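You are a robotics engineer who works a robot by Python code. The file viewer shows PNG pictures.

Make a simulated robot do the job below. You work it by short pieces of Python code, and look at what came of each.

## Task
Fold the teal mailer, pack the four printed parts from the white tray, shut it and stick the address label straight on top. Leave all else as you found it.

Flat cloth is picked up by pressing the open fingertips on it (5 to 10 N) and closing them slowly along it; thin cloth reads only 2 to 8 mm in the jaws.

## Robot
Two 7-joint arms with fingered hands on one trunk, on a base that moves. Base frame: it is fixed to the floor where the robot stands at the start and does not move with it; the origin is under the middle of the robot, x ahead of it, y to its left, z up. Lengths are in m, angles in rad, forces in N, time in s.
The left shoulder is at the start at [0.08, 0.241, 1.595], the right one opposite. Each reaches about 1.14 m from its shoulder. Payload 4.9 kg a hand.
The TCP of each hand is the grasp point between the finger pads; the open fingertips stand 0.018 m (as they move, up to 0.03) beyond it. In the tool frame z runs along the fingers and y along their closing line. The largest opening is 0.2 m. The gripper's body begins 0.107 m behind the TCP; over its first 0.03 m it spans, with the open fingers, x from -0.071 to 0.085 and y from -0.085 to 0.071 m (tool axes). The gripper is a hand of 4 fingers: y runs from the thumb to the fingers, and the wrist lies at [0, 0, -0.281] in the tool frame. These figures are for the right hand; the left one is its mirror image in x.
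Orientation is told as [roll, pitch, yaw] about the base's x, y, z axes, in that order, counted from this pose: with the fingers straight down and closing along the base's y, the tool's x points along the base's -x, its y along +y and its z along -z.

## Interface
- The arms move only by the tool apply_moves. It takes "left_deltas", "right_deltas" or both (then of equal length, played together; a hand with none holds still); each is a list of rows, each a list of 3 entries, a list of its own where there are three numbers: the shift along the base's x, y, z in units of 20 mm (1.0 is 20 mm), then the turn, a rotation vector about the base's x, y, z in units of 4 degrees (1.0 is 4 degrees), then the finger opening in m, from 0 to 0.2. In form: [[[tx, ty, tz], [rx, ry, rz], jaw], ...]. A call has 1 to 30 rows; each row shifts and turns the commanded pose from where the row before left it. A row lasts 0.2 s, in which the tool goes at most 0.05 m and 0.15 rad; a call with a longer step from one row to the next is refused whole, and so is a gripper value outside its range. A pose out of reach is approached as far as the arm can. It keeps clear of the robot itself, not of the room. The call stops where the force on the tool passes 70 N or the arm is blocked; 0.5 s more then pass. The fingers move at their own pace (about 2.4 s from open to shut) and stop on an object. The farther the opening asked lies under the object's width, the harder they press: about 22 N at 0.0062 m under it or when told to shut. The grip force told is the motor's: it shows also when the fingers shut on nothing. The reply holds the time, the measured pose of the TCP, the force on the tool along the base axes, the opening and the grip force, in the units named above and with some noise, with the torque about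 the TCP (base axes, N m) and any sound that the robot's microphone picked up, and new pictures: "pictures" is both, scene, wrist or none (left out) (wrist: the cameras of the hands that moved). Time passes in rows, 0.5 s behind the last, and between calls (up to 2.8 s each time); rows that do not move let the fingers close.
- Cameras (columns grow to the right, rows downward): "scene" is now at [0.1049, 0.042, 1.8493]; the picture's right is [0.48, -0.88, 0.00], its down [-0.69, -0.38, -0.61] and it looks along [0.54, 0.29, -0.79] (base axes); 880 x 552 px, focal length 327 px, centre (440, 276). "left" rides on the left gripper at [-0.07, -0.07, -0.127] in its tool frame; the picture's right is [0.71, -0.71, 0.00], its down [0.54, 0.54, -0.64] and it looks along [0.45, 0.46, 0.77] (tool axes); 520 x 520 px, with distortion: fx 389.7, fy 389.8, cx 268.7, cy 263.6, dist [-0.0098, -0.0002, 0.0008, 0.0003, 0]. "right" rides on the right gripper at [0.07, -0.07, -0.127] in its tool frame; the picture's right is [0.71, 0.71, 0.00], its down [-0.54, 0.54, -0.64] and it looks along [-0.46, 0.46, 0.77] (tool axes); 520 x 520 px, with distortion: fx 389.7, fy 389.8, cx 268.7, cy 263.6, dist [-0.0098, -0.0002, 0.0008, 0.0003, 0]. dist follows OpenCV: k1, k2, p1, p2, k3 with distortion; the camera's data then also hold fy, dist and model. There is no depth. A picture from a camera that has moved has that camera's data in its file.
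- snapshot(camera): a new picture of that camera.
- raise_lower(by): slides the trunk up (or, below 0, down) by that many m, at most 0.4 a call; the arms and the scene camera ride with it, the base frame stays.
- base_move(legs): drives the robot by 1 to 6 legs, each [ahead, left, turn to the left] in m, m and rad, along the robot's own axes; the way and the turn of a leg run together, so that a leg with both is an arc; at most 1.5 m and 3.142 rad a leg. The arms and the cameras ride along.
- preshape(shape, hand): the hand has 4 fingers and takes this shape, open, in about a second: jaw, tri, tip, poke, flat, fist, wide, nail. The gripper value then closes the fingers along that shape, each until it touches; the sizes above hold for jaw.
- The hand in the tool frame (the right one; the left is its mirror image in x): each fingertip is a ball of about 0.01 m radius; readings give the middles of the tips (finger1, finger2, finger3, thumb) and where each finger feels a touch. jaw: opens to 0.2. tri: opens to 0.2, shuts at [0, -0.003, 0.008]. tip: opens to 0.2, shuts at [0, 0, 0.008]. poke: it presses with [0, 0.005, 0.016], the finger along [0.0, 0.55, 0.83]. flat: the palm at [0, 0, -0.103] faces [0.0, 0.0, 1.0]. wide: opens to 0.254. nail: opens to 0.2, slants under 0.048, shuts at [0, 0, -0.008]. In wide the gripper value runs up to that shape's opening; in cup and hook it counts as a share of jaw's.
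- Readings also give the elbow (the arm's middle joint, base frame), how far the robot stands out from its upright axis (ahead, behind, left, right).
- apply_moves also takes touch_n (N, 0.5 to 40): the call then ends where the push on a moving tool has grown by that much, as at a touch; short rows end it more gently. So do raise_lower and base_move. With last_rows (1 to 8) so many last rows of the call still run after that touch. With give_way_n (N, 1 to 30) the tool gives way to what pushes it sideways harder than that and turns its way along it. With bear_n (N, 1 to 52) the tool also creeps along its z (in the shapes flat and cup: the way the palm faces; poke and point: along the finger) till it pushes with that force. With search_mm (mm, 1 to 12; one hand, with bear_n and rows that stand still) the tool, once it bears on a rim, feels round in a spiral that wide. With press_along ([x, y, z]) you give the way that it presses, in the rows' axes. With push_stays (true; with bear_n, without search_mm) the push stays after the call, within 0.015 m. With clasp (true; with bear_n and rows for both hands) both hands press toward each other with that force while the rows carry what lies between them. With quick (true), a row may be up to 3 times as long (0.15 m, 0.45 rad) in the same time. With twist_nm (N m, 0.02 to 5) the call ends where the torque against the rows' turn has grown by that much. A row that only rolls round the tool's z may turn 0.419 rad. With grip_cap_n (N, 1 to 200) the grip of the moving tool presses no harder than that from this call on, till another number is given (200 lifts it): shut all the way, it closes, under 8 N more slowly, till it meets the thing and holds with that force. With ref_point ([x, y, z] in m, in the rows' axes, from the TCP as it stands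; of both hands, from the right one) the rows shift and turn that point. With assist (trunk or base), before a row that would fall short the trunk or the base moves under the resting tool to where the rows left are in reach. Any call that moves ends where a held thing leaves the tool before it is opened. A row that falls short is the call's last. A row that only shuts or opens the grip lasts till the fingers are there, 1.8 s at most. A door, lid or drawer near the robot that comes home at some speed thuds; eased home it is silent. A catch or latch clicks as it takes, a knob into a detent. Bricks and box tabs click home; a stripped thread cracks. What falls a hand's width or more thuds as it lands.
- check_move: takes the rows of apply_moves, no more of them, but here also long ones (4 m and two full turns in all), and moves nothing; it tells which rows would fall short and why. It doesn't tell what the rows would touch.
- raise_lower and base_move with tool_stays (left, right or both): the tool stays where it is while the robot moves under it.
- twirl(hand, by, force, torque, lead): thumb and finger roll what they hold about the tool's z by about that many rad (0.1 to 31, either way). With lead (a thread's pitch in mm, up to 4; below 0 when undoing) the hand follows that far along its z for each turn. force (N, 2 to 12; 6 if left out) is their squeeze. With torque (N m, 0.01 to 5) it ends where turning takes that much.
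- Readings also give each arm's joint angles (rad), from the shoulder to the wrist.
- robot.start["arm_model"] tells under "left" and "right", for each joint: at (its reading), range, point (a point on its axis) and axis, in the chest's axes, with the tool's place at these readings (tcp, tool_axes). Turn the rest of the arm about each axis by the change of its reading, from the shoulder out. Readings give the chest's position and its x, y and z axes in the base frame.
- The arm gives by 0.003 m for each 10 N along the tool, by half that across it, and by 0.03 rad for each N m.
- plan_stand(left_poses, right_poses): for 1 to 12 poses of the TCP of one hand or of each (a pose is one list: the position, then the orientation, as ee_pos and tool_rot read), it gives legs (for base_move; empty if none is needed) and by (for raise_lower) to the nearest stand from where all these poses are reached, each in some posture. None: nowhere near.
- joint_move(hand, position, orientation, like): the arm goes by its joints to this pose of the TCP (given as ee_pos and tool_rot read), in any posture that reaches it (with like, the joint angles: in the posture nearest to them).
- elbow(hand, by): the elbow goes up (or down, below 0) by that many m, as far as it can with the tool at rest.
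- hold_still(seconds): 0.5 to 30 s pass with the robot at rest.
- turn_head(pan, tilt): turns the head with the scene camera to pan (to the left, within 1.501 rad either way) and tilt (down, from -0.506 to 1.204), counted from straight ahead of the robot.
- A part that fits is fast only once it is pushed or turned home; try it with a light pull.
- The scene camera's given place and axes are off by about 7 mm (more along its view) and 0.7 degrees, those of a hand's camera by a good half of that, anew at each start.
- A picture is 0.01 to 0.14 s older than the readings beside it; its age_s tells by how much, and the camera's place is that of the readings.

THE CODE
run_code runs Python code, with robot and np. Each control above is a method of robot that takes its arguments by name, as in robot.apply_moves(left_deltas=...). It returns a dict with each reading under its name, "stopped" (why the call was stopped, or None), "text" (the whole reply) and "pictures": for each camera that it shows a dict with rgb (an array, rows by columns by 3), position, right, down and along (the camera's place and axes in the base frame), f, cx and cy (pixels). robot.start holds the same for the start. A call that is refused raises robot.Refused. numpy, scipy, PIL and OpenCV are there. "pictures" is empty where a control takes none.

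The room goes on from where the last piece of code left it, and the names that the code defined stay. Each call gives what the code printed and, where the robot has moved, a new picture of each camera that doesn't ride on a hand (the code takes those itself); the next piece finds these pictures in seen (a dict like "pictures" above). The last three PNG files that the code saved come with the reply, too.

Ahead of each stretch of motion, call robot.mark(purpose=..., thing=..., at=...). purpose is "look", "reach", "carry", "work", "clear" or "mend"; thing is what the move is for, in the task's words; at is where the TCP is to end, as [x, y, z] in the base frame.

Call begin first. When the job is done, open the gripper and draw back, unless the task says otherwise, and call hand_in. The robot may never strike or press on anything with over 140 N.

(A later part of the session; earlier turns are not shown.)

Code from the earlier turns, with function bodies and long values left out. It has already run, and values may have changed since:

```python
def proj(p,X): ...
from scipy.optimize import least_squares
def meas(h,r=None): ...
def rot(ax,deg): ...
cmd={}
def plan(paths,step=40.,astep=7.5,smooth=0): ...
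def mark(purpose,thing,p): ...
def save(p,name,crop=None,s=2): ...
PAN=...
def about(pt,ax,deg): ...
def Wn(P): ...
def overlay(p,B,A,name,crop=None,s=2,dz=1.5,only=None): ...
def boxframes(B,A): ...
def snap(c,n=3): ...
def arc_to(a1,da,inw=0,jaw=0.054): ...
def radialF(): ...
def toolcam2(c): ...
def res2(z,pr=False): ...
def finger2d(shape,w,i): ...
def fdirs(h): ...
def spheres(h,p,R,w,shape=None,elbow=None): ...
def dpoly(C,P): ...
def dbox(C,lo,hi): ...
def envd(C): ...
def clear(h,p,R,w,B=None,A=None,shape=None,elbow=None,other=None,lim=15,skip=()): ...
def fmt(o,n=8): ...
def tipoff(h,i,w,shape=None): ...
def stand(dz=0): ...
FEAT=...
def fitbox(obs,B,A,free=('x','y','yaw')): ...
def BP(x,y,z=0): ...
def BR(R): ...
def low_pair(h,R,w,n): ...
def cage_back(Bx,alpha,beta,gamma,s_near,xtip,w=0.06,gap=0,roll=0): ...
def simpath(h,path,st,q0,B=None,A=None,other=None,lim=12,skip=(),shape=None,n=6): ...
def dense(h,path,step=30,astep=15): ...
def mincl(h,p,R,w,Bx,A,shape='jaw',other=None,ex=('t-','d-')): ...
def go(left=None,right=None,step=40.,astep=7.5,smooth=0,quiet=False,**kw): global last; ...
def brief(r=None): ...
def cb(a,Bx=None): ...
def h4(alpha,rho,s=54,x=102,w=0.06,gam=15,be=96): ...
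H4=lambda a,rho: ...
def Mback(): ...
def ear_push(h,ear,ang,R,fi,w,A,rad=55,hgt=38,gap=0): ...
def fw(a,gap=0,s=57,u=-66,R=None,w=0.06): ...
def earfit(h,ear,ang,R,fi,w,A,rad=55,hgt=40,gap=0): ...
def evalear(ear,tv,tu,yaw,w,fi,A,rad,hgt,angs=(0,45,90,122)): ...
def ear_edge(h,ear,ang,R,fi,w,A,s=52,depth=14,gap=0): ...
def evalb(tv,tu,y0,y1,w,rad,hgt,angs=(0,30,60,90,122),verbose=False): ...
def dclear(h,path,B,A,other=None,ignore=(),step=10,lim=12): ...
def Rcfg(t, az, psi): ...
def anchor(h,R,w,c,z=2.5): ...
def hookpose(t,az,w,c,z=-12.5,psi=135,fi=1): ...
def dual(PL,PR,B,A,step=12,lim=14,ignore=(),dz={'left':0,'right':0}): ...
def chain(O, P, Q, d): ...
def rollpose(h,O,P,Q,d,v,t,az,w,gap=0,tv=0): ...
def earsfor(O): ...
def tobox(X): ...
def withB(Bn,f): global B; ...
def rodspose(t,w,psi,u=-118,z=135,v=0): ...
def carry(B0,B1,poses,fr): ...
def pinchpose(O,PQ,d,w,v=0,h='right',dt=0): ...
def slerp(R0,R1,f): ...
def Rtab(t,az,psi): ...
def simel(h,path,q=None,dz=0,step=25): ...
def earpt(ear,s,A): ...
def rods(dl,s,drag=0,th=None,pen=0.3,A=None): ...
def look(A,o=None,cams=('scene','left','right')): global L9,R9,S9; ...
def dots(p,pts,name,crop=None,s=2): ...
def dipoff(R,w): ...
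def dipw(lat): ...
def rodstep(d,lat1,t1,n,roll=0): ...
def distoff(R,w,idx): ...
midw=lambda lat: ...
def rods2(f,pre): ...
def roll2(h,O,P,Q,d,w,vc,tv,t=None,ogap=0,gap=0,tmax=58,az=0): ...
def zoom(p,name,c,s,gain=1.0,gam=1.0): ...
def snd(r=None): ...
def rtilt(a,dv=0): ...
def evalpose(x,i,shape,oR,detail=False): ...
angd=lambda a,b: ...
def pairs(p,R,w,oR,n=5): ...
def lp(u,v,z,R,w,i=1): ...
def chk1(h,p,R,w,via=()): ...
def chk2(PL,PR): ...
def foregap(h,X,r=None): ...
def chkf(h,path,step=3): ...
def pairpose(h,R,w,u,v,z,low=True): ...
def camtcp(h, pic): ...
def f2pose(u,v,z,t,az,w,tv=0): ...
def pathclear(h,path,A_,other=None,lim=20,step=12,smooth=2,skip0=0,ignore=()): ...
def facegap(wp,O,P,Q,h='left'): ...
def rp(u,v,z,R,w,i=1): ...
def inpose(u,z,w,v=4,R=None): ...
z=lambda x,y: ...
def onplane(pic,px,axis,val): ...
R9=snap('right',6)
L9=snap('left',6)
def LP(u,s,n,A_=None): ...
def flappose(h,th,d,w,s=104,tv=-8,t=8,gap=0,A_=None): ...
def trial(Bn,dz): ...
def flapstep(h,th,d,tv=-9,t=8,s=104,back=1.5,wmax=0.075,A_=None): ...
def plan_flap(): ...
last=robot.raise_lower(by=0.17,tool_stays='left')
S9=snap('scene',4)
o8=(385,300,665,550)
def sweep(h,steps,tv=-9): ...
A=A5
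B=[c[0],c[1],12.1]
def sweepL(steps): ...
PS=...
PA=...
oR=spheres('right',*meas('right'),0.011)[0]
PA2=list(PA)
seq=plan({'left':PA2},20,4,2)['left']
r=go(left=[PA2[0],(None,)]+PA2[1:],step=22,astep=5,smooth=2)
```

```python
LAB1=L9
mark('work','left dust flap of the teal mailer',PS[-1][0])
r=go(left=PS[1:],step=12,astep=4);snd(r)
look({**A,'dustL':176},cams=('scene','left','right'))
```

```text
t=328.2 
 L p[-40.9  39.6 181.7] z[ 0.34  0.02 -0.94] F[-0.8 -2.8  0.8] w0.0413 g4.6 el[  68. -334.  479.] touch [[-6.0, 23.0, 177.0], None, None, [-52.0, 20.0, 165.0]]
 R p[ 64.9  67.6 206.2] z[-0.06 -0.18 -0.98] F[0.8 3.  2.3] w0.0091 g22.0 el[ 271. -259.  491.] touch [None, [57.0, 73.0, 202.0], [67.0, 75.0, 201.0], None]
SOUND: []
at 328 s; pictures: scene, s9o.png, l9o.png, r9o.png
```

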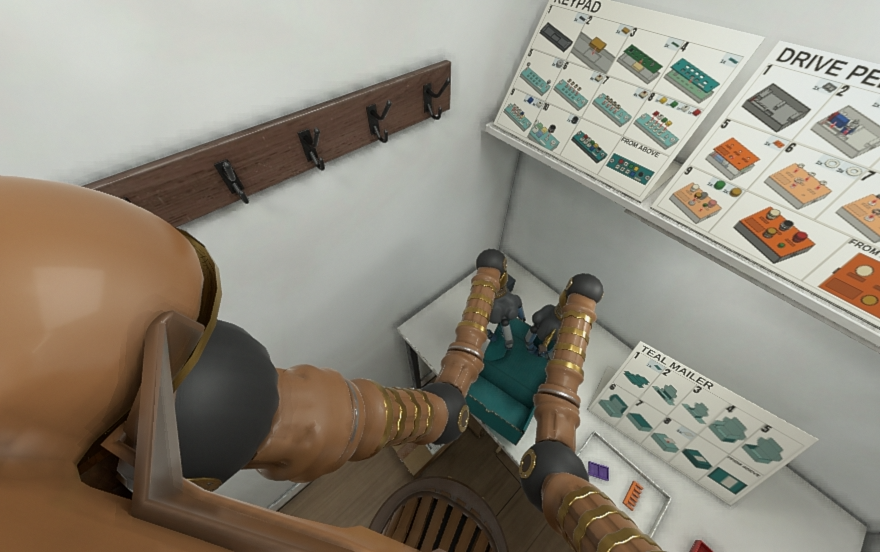

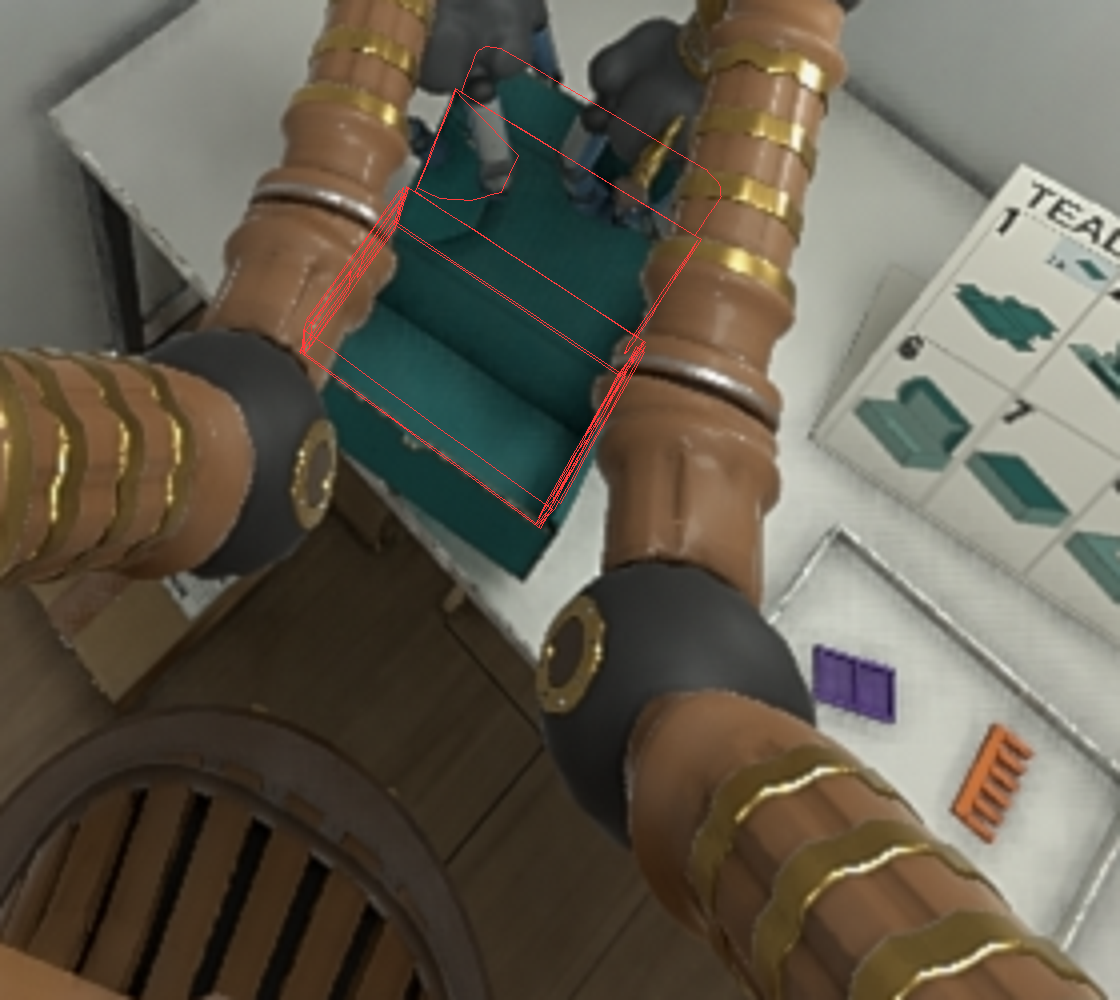

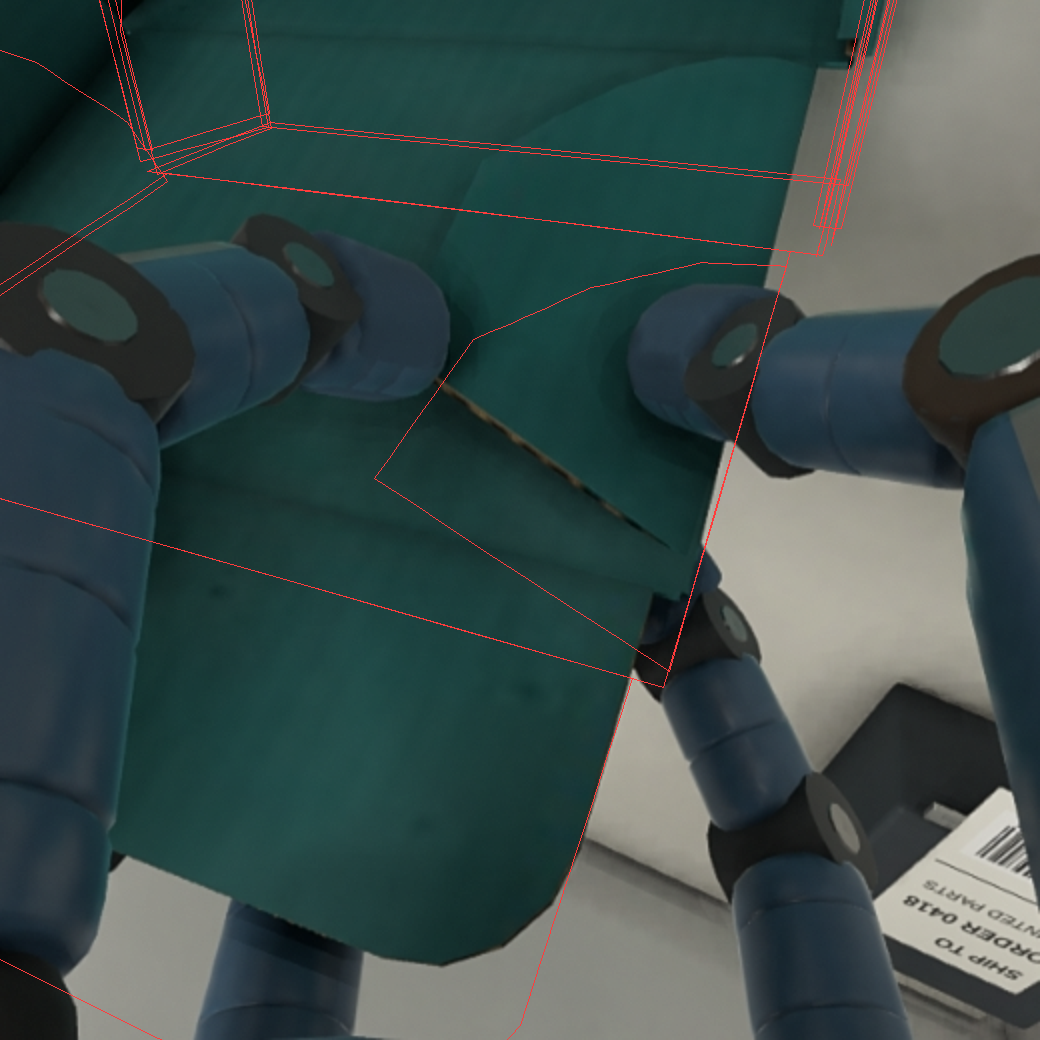

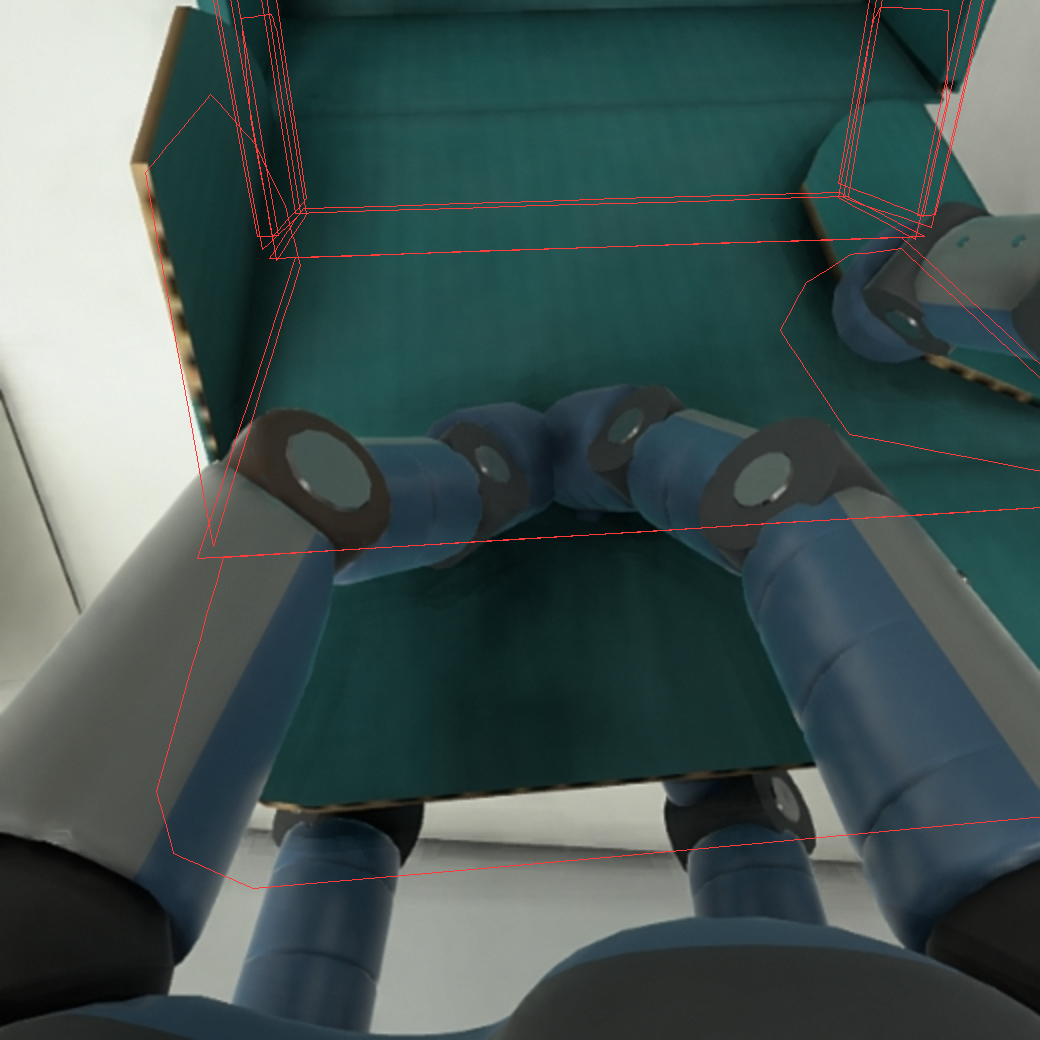

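```python
print(last['text'])
zoom(S9,'z1.png',(440,310,580,460),8,1.6,0.8)
zoom(L9,'z2.png',None,2,1.6,0.8)
zoom(R9,'z3.png',None,2,1.6,0.8)
```

```text
time: 328.2
left_ee_pos: [0.7181, 0.4805, 1.0317]
left_tool_rot: [0.21, -0.285, -1.887]
left_ft_force: [-2.9, 0.0, 0.8]
left_moment: [0.02, 0.03, -0.03]
left_gripper_width: 0.0413
left_grasp_force: 4.6
left_shape: jaw
left_fingertips: [[-0.0394, -0.0018, 0.0086], [0.0003, 0.0193, 0.006], [0.0207, 0.0003, 0.0053], [0.0, -0.0325, 0.0075]]
left_touch: [[-0.0353, 0.0023, 0.0157], -, -, [0.0035, -0.0254, 0.0117]]
left_joint angles: [-0.745, 0.436, 0.976, 1.333, -0.042, -1.745, -1.08]
left_elbow: [0.3883, 0.2738, 1.3289]
right_ee_pos: [0.774, 0.3865, 1.0562]
right_tool_rot: [-0.051, 0.182, -0.316]
right_ft_force: [3.1, 0.0, 2.3]
right_still pressing with: 16
right_moment: [-0.07, 0.28, -0.07]
right_gripper_width: 0.0091
right_grasp_force: 22.0
right_shape: jaw
right_fingertips: [[0.0103, -0.0006, 0.0087], [-0.0027, 0.0137, 0.004], [-0.0133, 0.0036, 0.0053], [-0.0003, -0.0085, 0.0058]]
right_touch: [-, [-0.0008, 0.0095, 0.0034], [-0.0079, 0.0028, 0.0039], -]
right_joint angles: [-0.826, 0.468, 0.775, 1.309, -0.19, -1.784, -0.529]
right_elbow: [0.5168, 0.0989, 1.3405]
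left joints allow a turn about the tool's z of: [2.094, -4.712]
trunk travel left (down, up): [-0.743, 0.097]
robot x, y, heading: [0.2543, 0.0233, 0.633]
stands out: [0.727, 0.3, 0.352, 0.351]
chest position: [0.2625, 0.0273, 1.725]
chest axes: [[0.8059, 0.5921, -0.0039], [-0.5921, 0.8059, -0.0001], [0.0031, 0.0024, 1.0]]
head pan, tilt: [0.496, 0.906]
stops so far: 3
Traceback (most recent call last):
  File "code200", line 3, in <module>
    zoom(L9,'z2.png',None,2,1.6,0.8)
    ~~~~^^^^^^^^^^^^^^^^^^^^^^^^^^^^
  File "code127", line 5, in zoom
    im=p['rgb'][c[1]:c[3],c[0]:c[2]].astype(float)/255
                ~^^^
TypeError: 'NoneType' object is not subscriptable
at 328 s; pictures: z1.png
```

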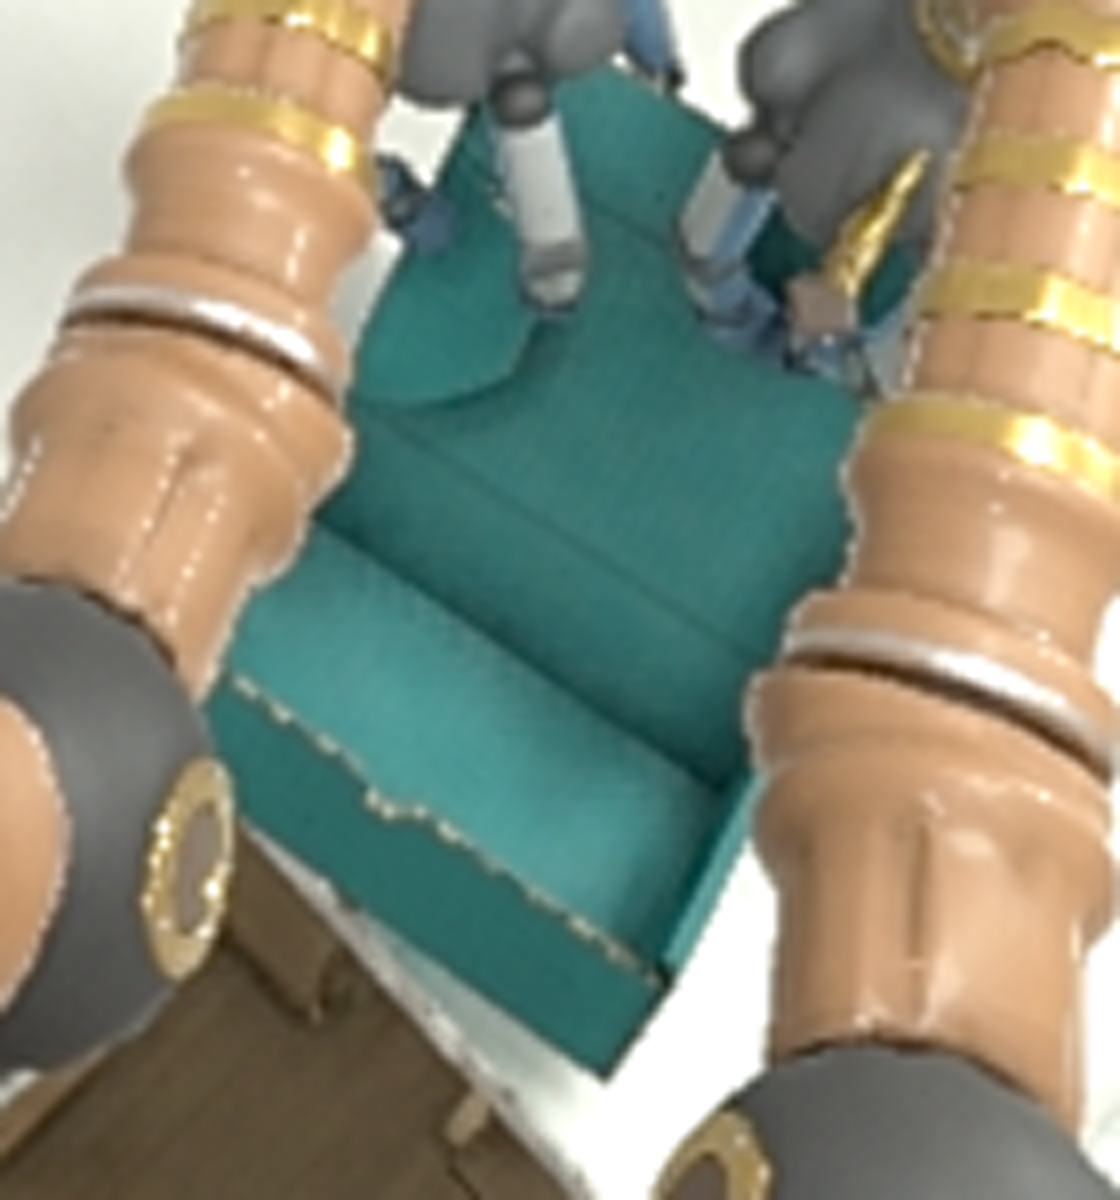

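```python
FEAT.update({'fbR':('base',107,72.5),'fbL':('base',-107,72.5),'ffR':('base',107,-72.5),'ffL':('base',-107,-72.5)})
def tiltB(x,y,yaw,pitch,z=1.0):
    M0=np.eye(4);M0[:3,:3]=rot([0,0,1],yaw);M0[:3,3]=[x,y,1.0]
    Mt=M0@about([0,75,-1],[-1,0,0],pitch)@np.linalg.inv(M0)
    return [x,y,yaw,z,Mt]
def fitT(obs,z0,A,free):
    def un(z):
        A2=dict(A);A2.update(dict(zip(free,z[4:])));return tiltB(*z[:4]),A2
    def f(z):
        B2,A2=un(z);F=boxframes(B2,A2);o=[]
        for p,org,s,d in obs:
            for k,px in d.items():
                pn,a,b=FEAT[k];X=(F[pn]@[a,b,1.0,1])[:3];o+=list(proj(p,Wn(X))-(np.array(org[:2])+np.array(px)/s))
        return np.array(o)
    s=least_squares(f,list(z0)+[A.get(k,0) for k in free],loss='soft_l1');print(dict(zip(['x','y','yaw','pitch']+list(free),np.round(s.x,1))),np.round(np.linalg.norm(s.fun.reshape(-1,2),axis=1),1))
    return un(s.x)+(s.x,)
obs=[(S9,(440,310),8,{'fR':(665,985),'bRf':(605,1080),'notch':(390,815),'fbR':(725,790)}),
     (L9,(0,0),2,{'lL':(685,600),'nL':(817,68),'dL':(435,380)}),
     (R9,(0,0),2,{'nL':(927,103),'dR':(147,163),'dR2':(190,10),'fbL':(868,5)})]
Bt,At,zt=fitT(obs,[B[0],B[1]-50,B[2],20],{**A,'dustL':170},('lid','dustL','dustR'))
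At['tuck']=-20
overlay(S9,Bt,At,'s9o.png',o8,4);overlay(L9,Bt,At,'l9o.png',None,2);overlay(R9,Bt,At,'r9o.png',None,2)
```

```text
{'x': np.float64(69.8), 'y': np.float64(-105.9), 'yaw': np.float64(12.9), 'pitch': np.float64(20.5), 'lid': np.float64(-4.3), 'dustL': np.float64(171.0), 'dustR': np.float64(94.1)} [ 0.7  0.5  2.1  0.3  1.5  7.5 17.   1.8  0.8  0.9  6.3]
at 328 s; pictures: s9o.png, l9o.png, r9o.png
```

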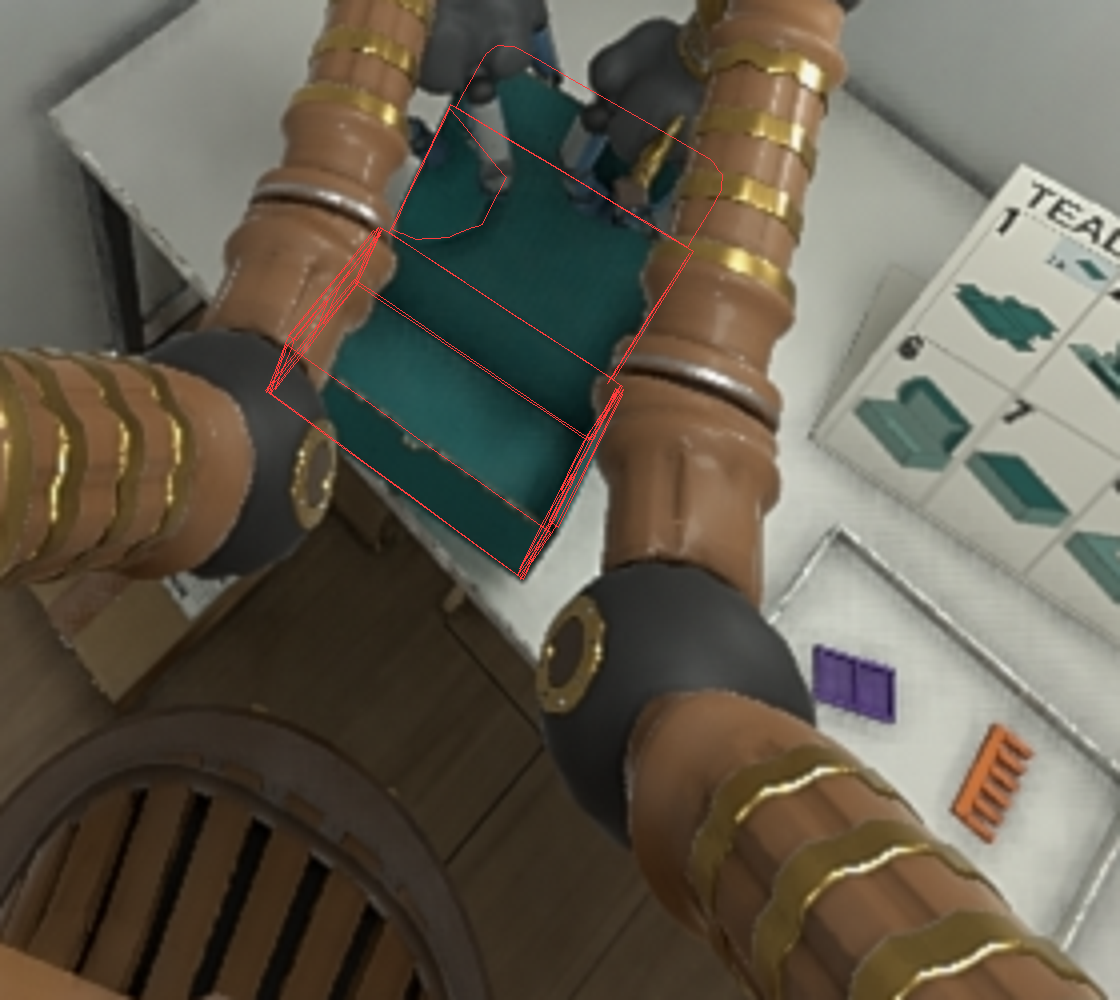

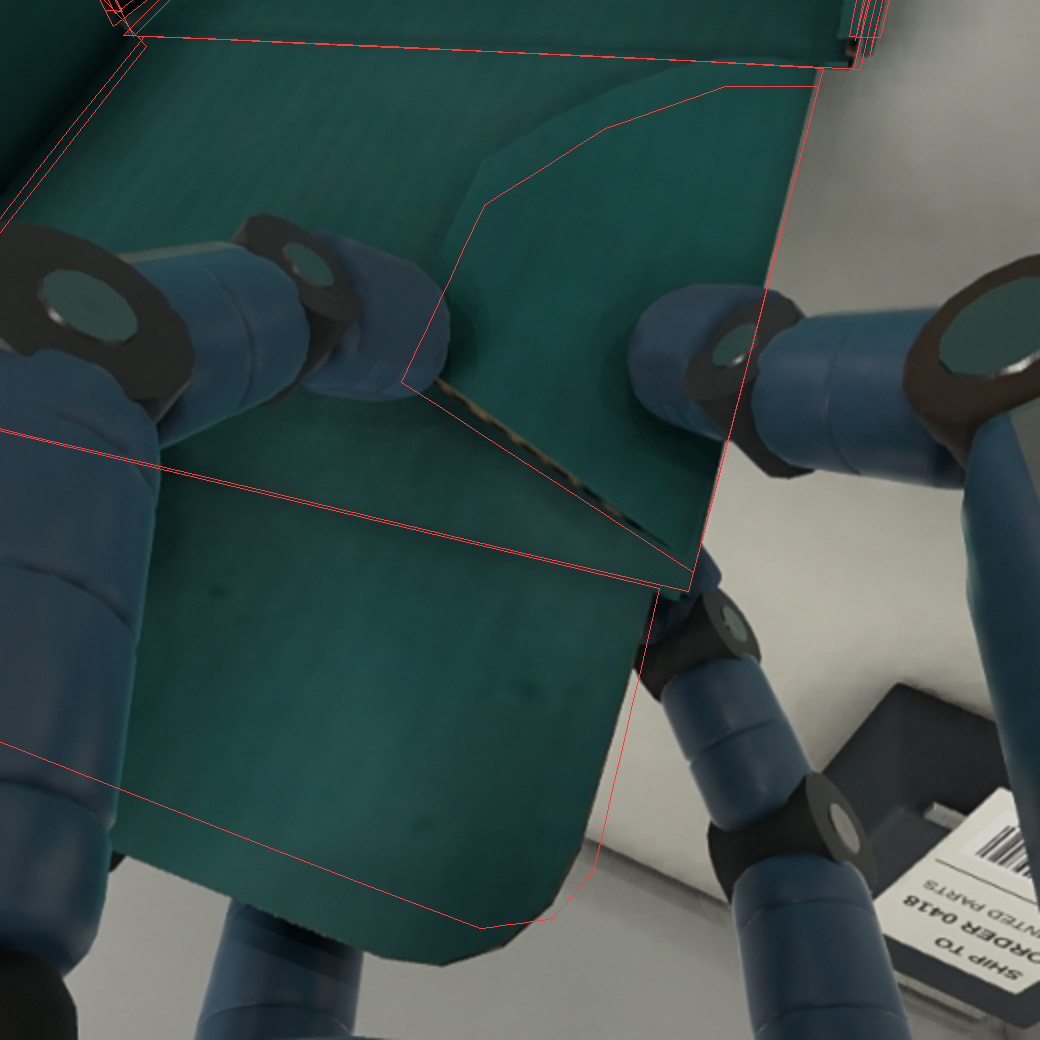

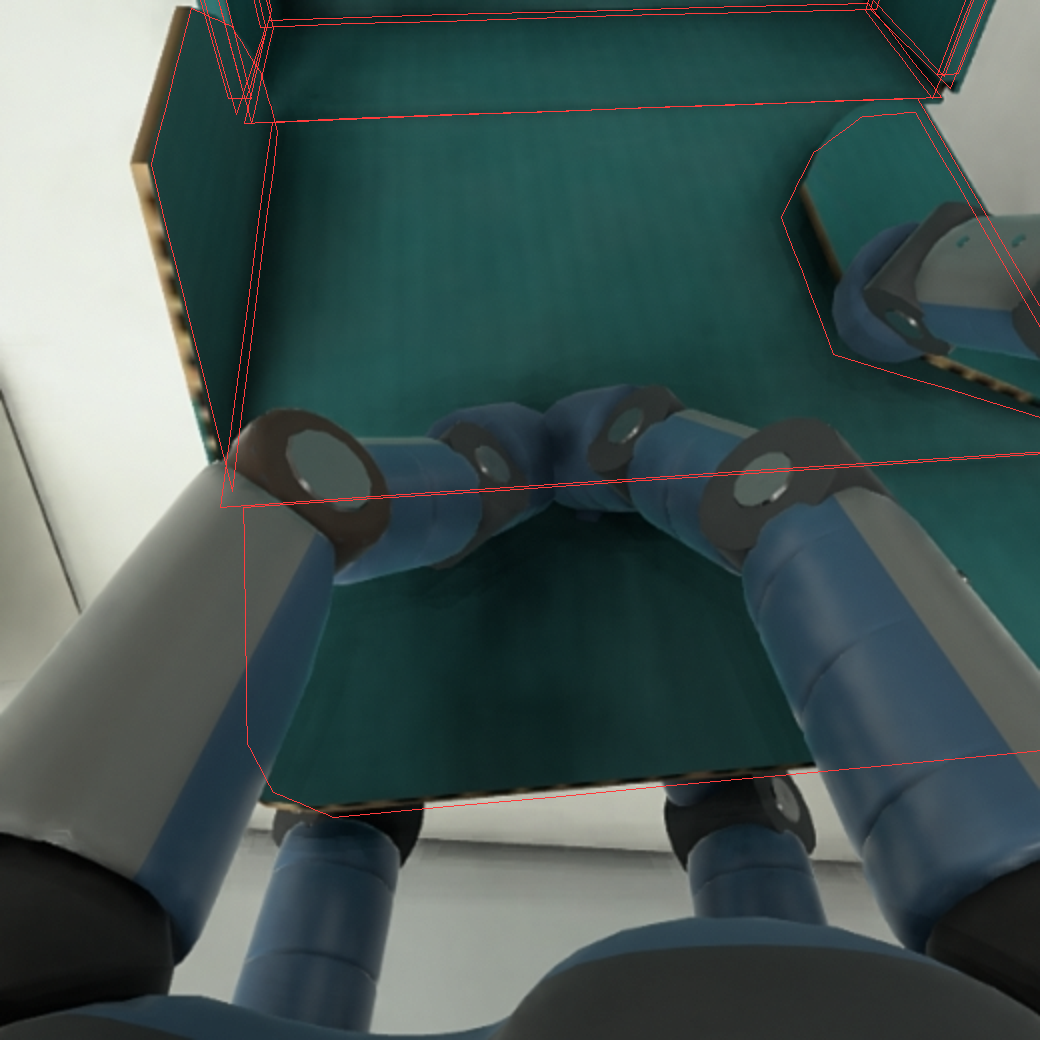

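```python
obs2=[(S9,(440,310),8,{'fR':(665,985),'bRf':(605,1080),'notch':(390,815),'fbR':(725,790)}),
     (L9,(0,0),2,{'lL':(685,600),'nL':(817,68),'dL':(430,375),'dL2':(485,160)}),
     (R9,(0,0),2,{'nL':(927,103),'dR':(147,163),'dR2':(190,10),'fbL':(868,5),'dL2':(803,183)})]
Bt,At,zt=fitT(obs2,zt[:4],{**A,'dustL':165},('lid','dustL','dustR'));At['tuck']=18
Fi=np.linalg.inv(boxframes(Bt,At)['lid'])
def inlid(X,Fi=None):
    Fi=Fi if Fi is not None else np.linalg.inv(boxframes(B,A)['lid'])
    x=(Fi@np.r_[X,1])[:3];x[1]-=145.5;return x
for h in ('left','right'):
    p,R=meas(h);print(h,'TCP',inlid(p,Fi).round(1),'z axis in lid',(Fi[:3,:3]@R[:,2]).round(2))
    for t in last[h+'_fingertips']: print('   ',inlid(p+R@np.array(t)*1000,Fi).round(1))
print(PAN['dustL'],PAN['tuck'])
```

```text
{'x': np.float64(69.3), 'y': np.float64(-106.4), 'yaw': np.float64(12.7), 'pitch': np.float64(20.5), 'lid': np.float64(-4.6), 'dustL': np.float64(161.8), 'dustR': np.float64(93.8)} [ 1.   0.8  2.3  0.5  1.5  8.1 20.3  3.5  1.5  1.4  1.1  5.8  0.3]
left TCP [-75.3 131.2   1.5] z axis in lid [ 0.34 -0.85 -0.41]
    [-47.7 119.3  28.4]
    [-60.5 136.2 -11.3]
    [-86.9 128.8 -16.3]
    [-94.6 107.9  15.5]
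right TCP [ 34.  154.6   9.9] z axis in lid [-0.1  -0.94 -0.34]
    [ 26.2 144.5  14.4]
    [ 26.1 155.5  -2.2]
    [ 40.5 153.   -3.2]
    [ 39.5 146.6  13.3]
[(-104, 148), (-126, 155), (-150, 178), (-169.5, 210), (-169.5, 260), (-104, 282)] [(-99, 287), (99, 287), (99, 337), (94, 347), (82, 353), (-82, 353), (-94, 347), (-99, 337)]
at 328 s; pictures: none, as the robot has not moved
```

```python
Fl=boxframes(Bt,At)['lid']
LPt=lambda u,s,n:(Fl@[u,145.5+s,n,1])[:3]
Rl=cmd['left'][1];p1=LPt(-73,117,2.5)
oR=spheres('right',*meas('right'),0.011)[0]
print(p1-meas('left')[0],fmt(clear('left',p1,Rl,0.015,Bt,{**At,'dustL':175},None,None,oR,lim=15),12))
mark('work','left dust flap of the teal mailer',p1)
r=go(left=[(p1,Rl,0.022),(None,None,0.0),(None,),(None,),(None,)],step=8);snd(r)
L9=snap('left',2);R9=snap('right',2);S9=snap('scene',3)
save(L9,'l9.png',None,2);save(R9,'r9.png',None,2);overlay(S9,Bt,At,'s9o.png',o8,4)
```

```text
[  3.966   -7.0683 -11.9421] f4t-dustL:-6 f1t-dustL:-4 f4t-lid:-4 f2t-lid:-3 f2d-lid:-1 f1t-lid:-0 f2m-tuck:0 f2m-lid:0 f2d-tuck:1 f2p-tuck:1 f2t-dustL:1 f3t-lid:1
t=330.3 
 L p[-37.3  33.4 172.4] z[ 0.35  0.02 -0.94] F[-3.5  0.8  3.5] w0.0341 g21.3 el[  67. -338.  474.] touch [[-15.0, 25.0, 166.0], [-31.0, 40.0, 173.0], [-43.0, 36.0, 171.0], [-46.0, 20.0, 156.0]]
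 R p[ 65.1  67.8 204.7] z[-0.06 -0.18 -0.98] F[2.1 0.8 3.9] w0.0090 g21.5 el[ 272. -259.  492.] touch [None, [57.0, 72.0, 200.0], [66.0, 75.0, 199.0], None]
SOUND: []
at 331 s; pictures: scene, l9.png, r9.png, s9o.png
```

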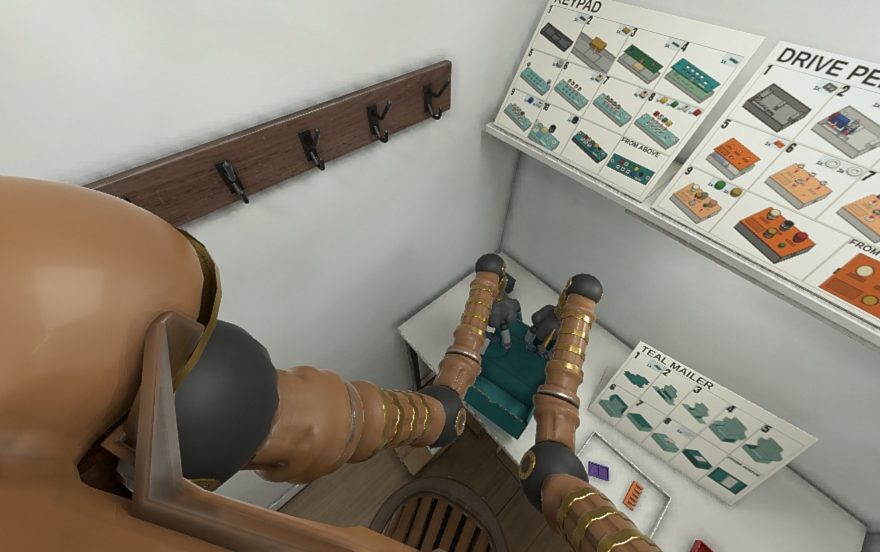

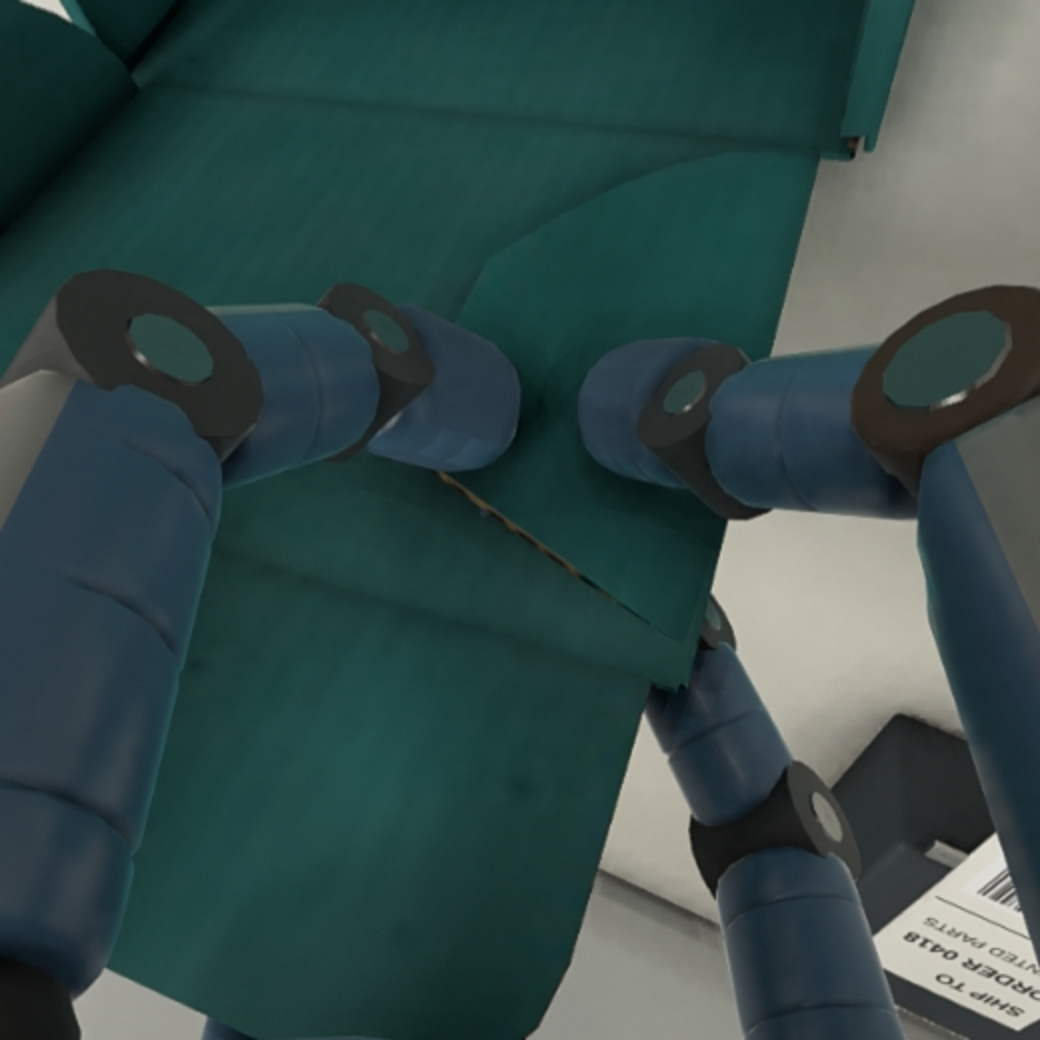

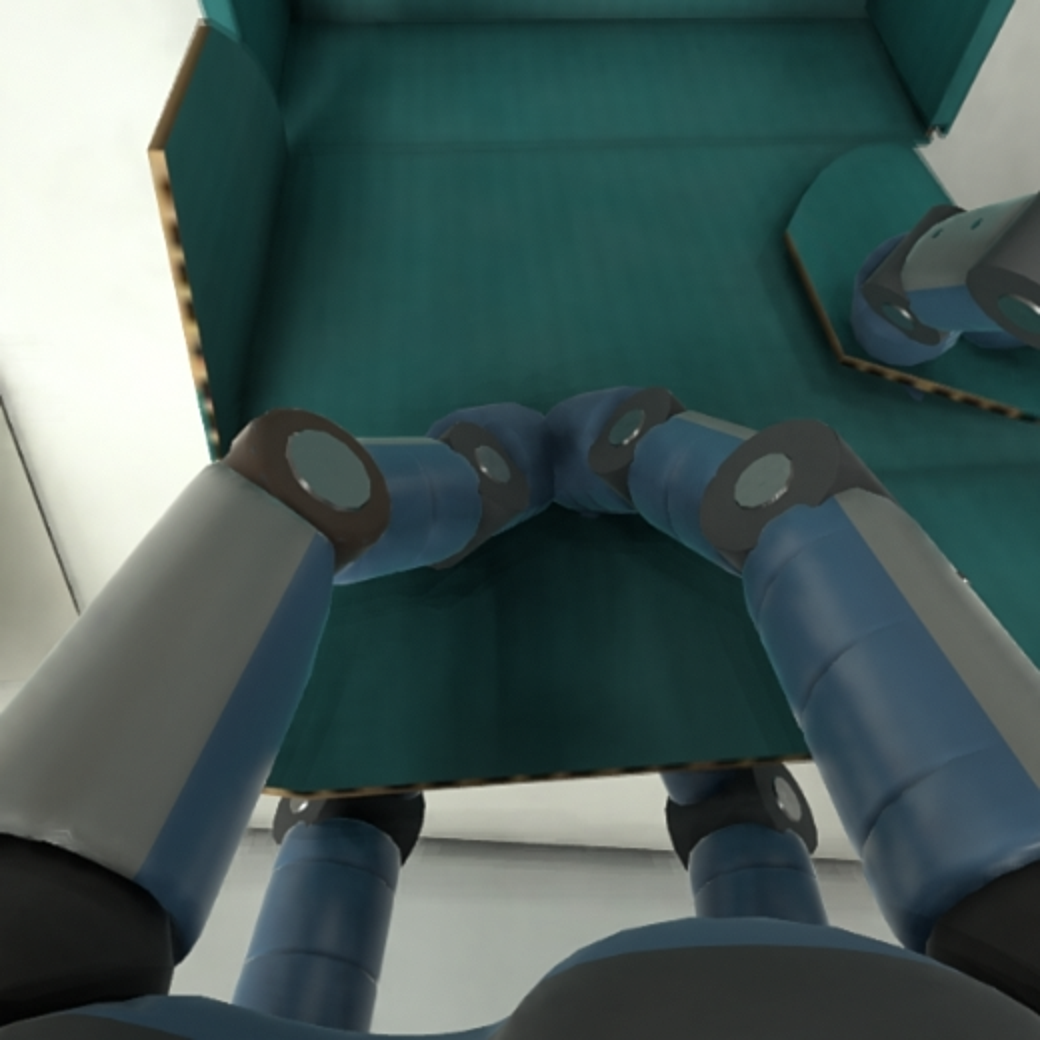

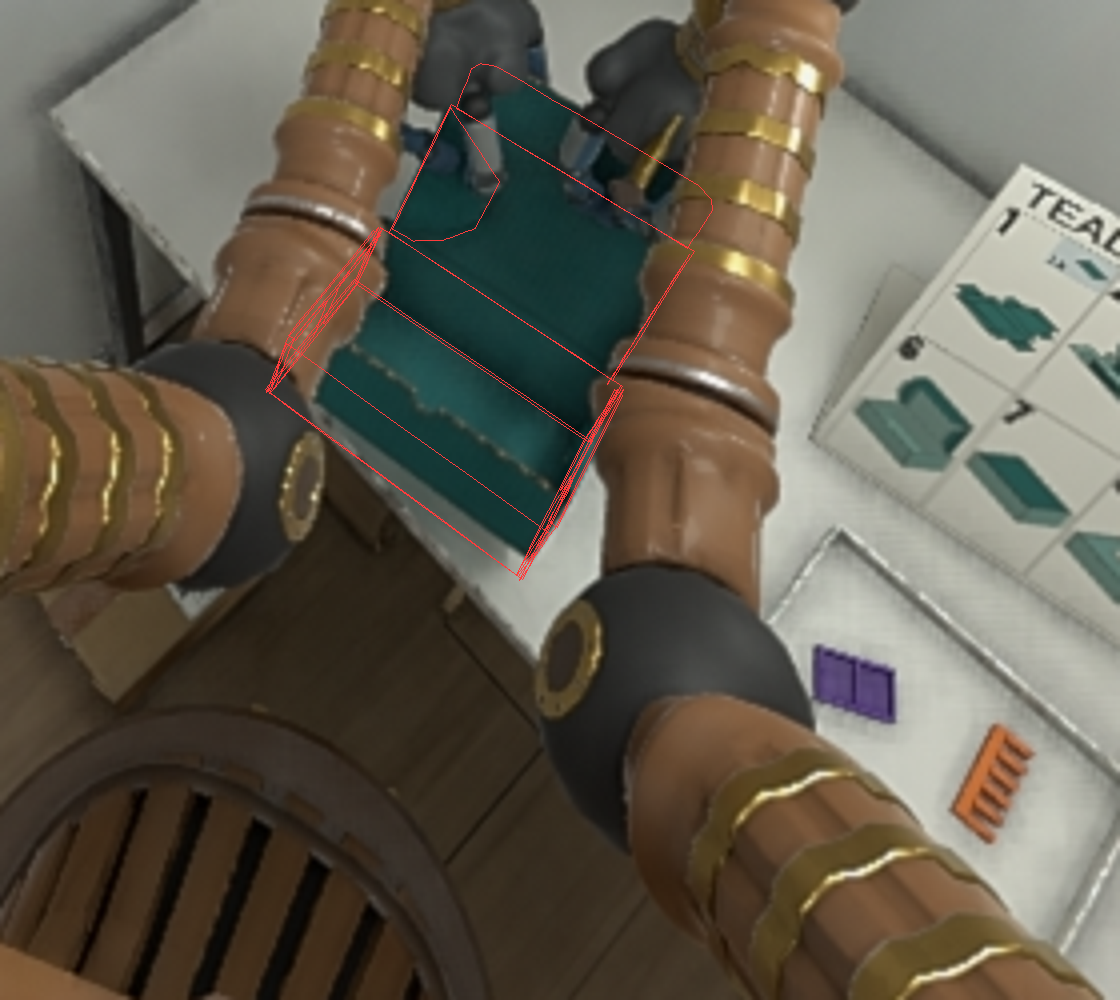

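```python
obs3=[(S9,o8,4,{'fR':(556,487),'bRf':(527,553),'notch':(420,410)}),
     (L9,(0,0),2,{'lL':(690,687),'nL':(822,158),'dL':(420,460),'dL2':(488,258)}),
     (R9,(0,0),2,{'nL':(920,143),'dR':(163,152),'dR2':(207,24),'fbL':(866,15),'dL2':(787,232),'dL':(843,360),'fbR':(293,20)})]
Bt,At,zt=fitT(obs3,zt[:4],At,('lid','dustL','dustR'))
overlay(S9,Bt,At,'s9o.png',o8,4);overlay(L9,Bt,At,'l9o.png',None,2);overlay(R9,Bt,At,'r9o.png',None,2)
Fi=np.linalg.inv(boxframes(Bt,At)['lid'])
for h in ('left','right'):
    p,R=meas(h);print(h,'TCP',inlid(p,Fi).round(1),'z axis in lid',(Fi[:3,:3]@R[:,2]).round(2))
    for t in last[h+'_fingertips']: print('   ',inlid(p+R@np.array(t)*1000,Fi).round(1))
```

```text
{'x': np.float64(63.1), 'y': np.float64(-107.3), 'yaw': np.float64(11.6), 'pitch': np.float64(28.1), 'lid': np.float64(6.9), 'dustL': np.float64(168.7), 'dustR': np.float64(92.2)} [ 4.2  2.7  1.5  2.8  6.8 12.5  4.5  1.8  2.8  0.4  2.2  0.2  1.   0.7]
left TCP [-70.2 119.3   5.9] z axis in lid [ 0.34 -0.87 -0.35]
    [-52.5 115.6  23. ]
    [-60.8 122.6  -3.3]
    [-76.6 117.8  -4.9]
    [-82.2 105.   15.9]
right TCP [ 37.1 154.1   7.7] z axis in lid [-0.09 -0.96 -0.27]
    [ 29.1 145.3  11.4]
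    [ 28.8 153.6  -3.3]
    [ 43.4 151.7  -5.4]
    [ 42.8 146.4  11.5]
at 331 s; pictures: s9o.png, l9o.png, r9o.png
```

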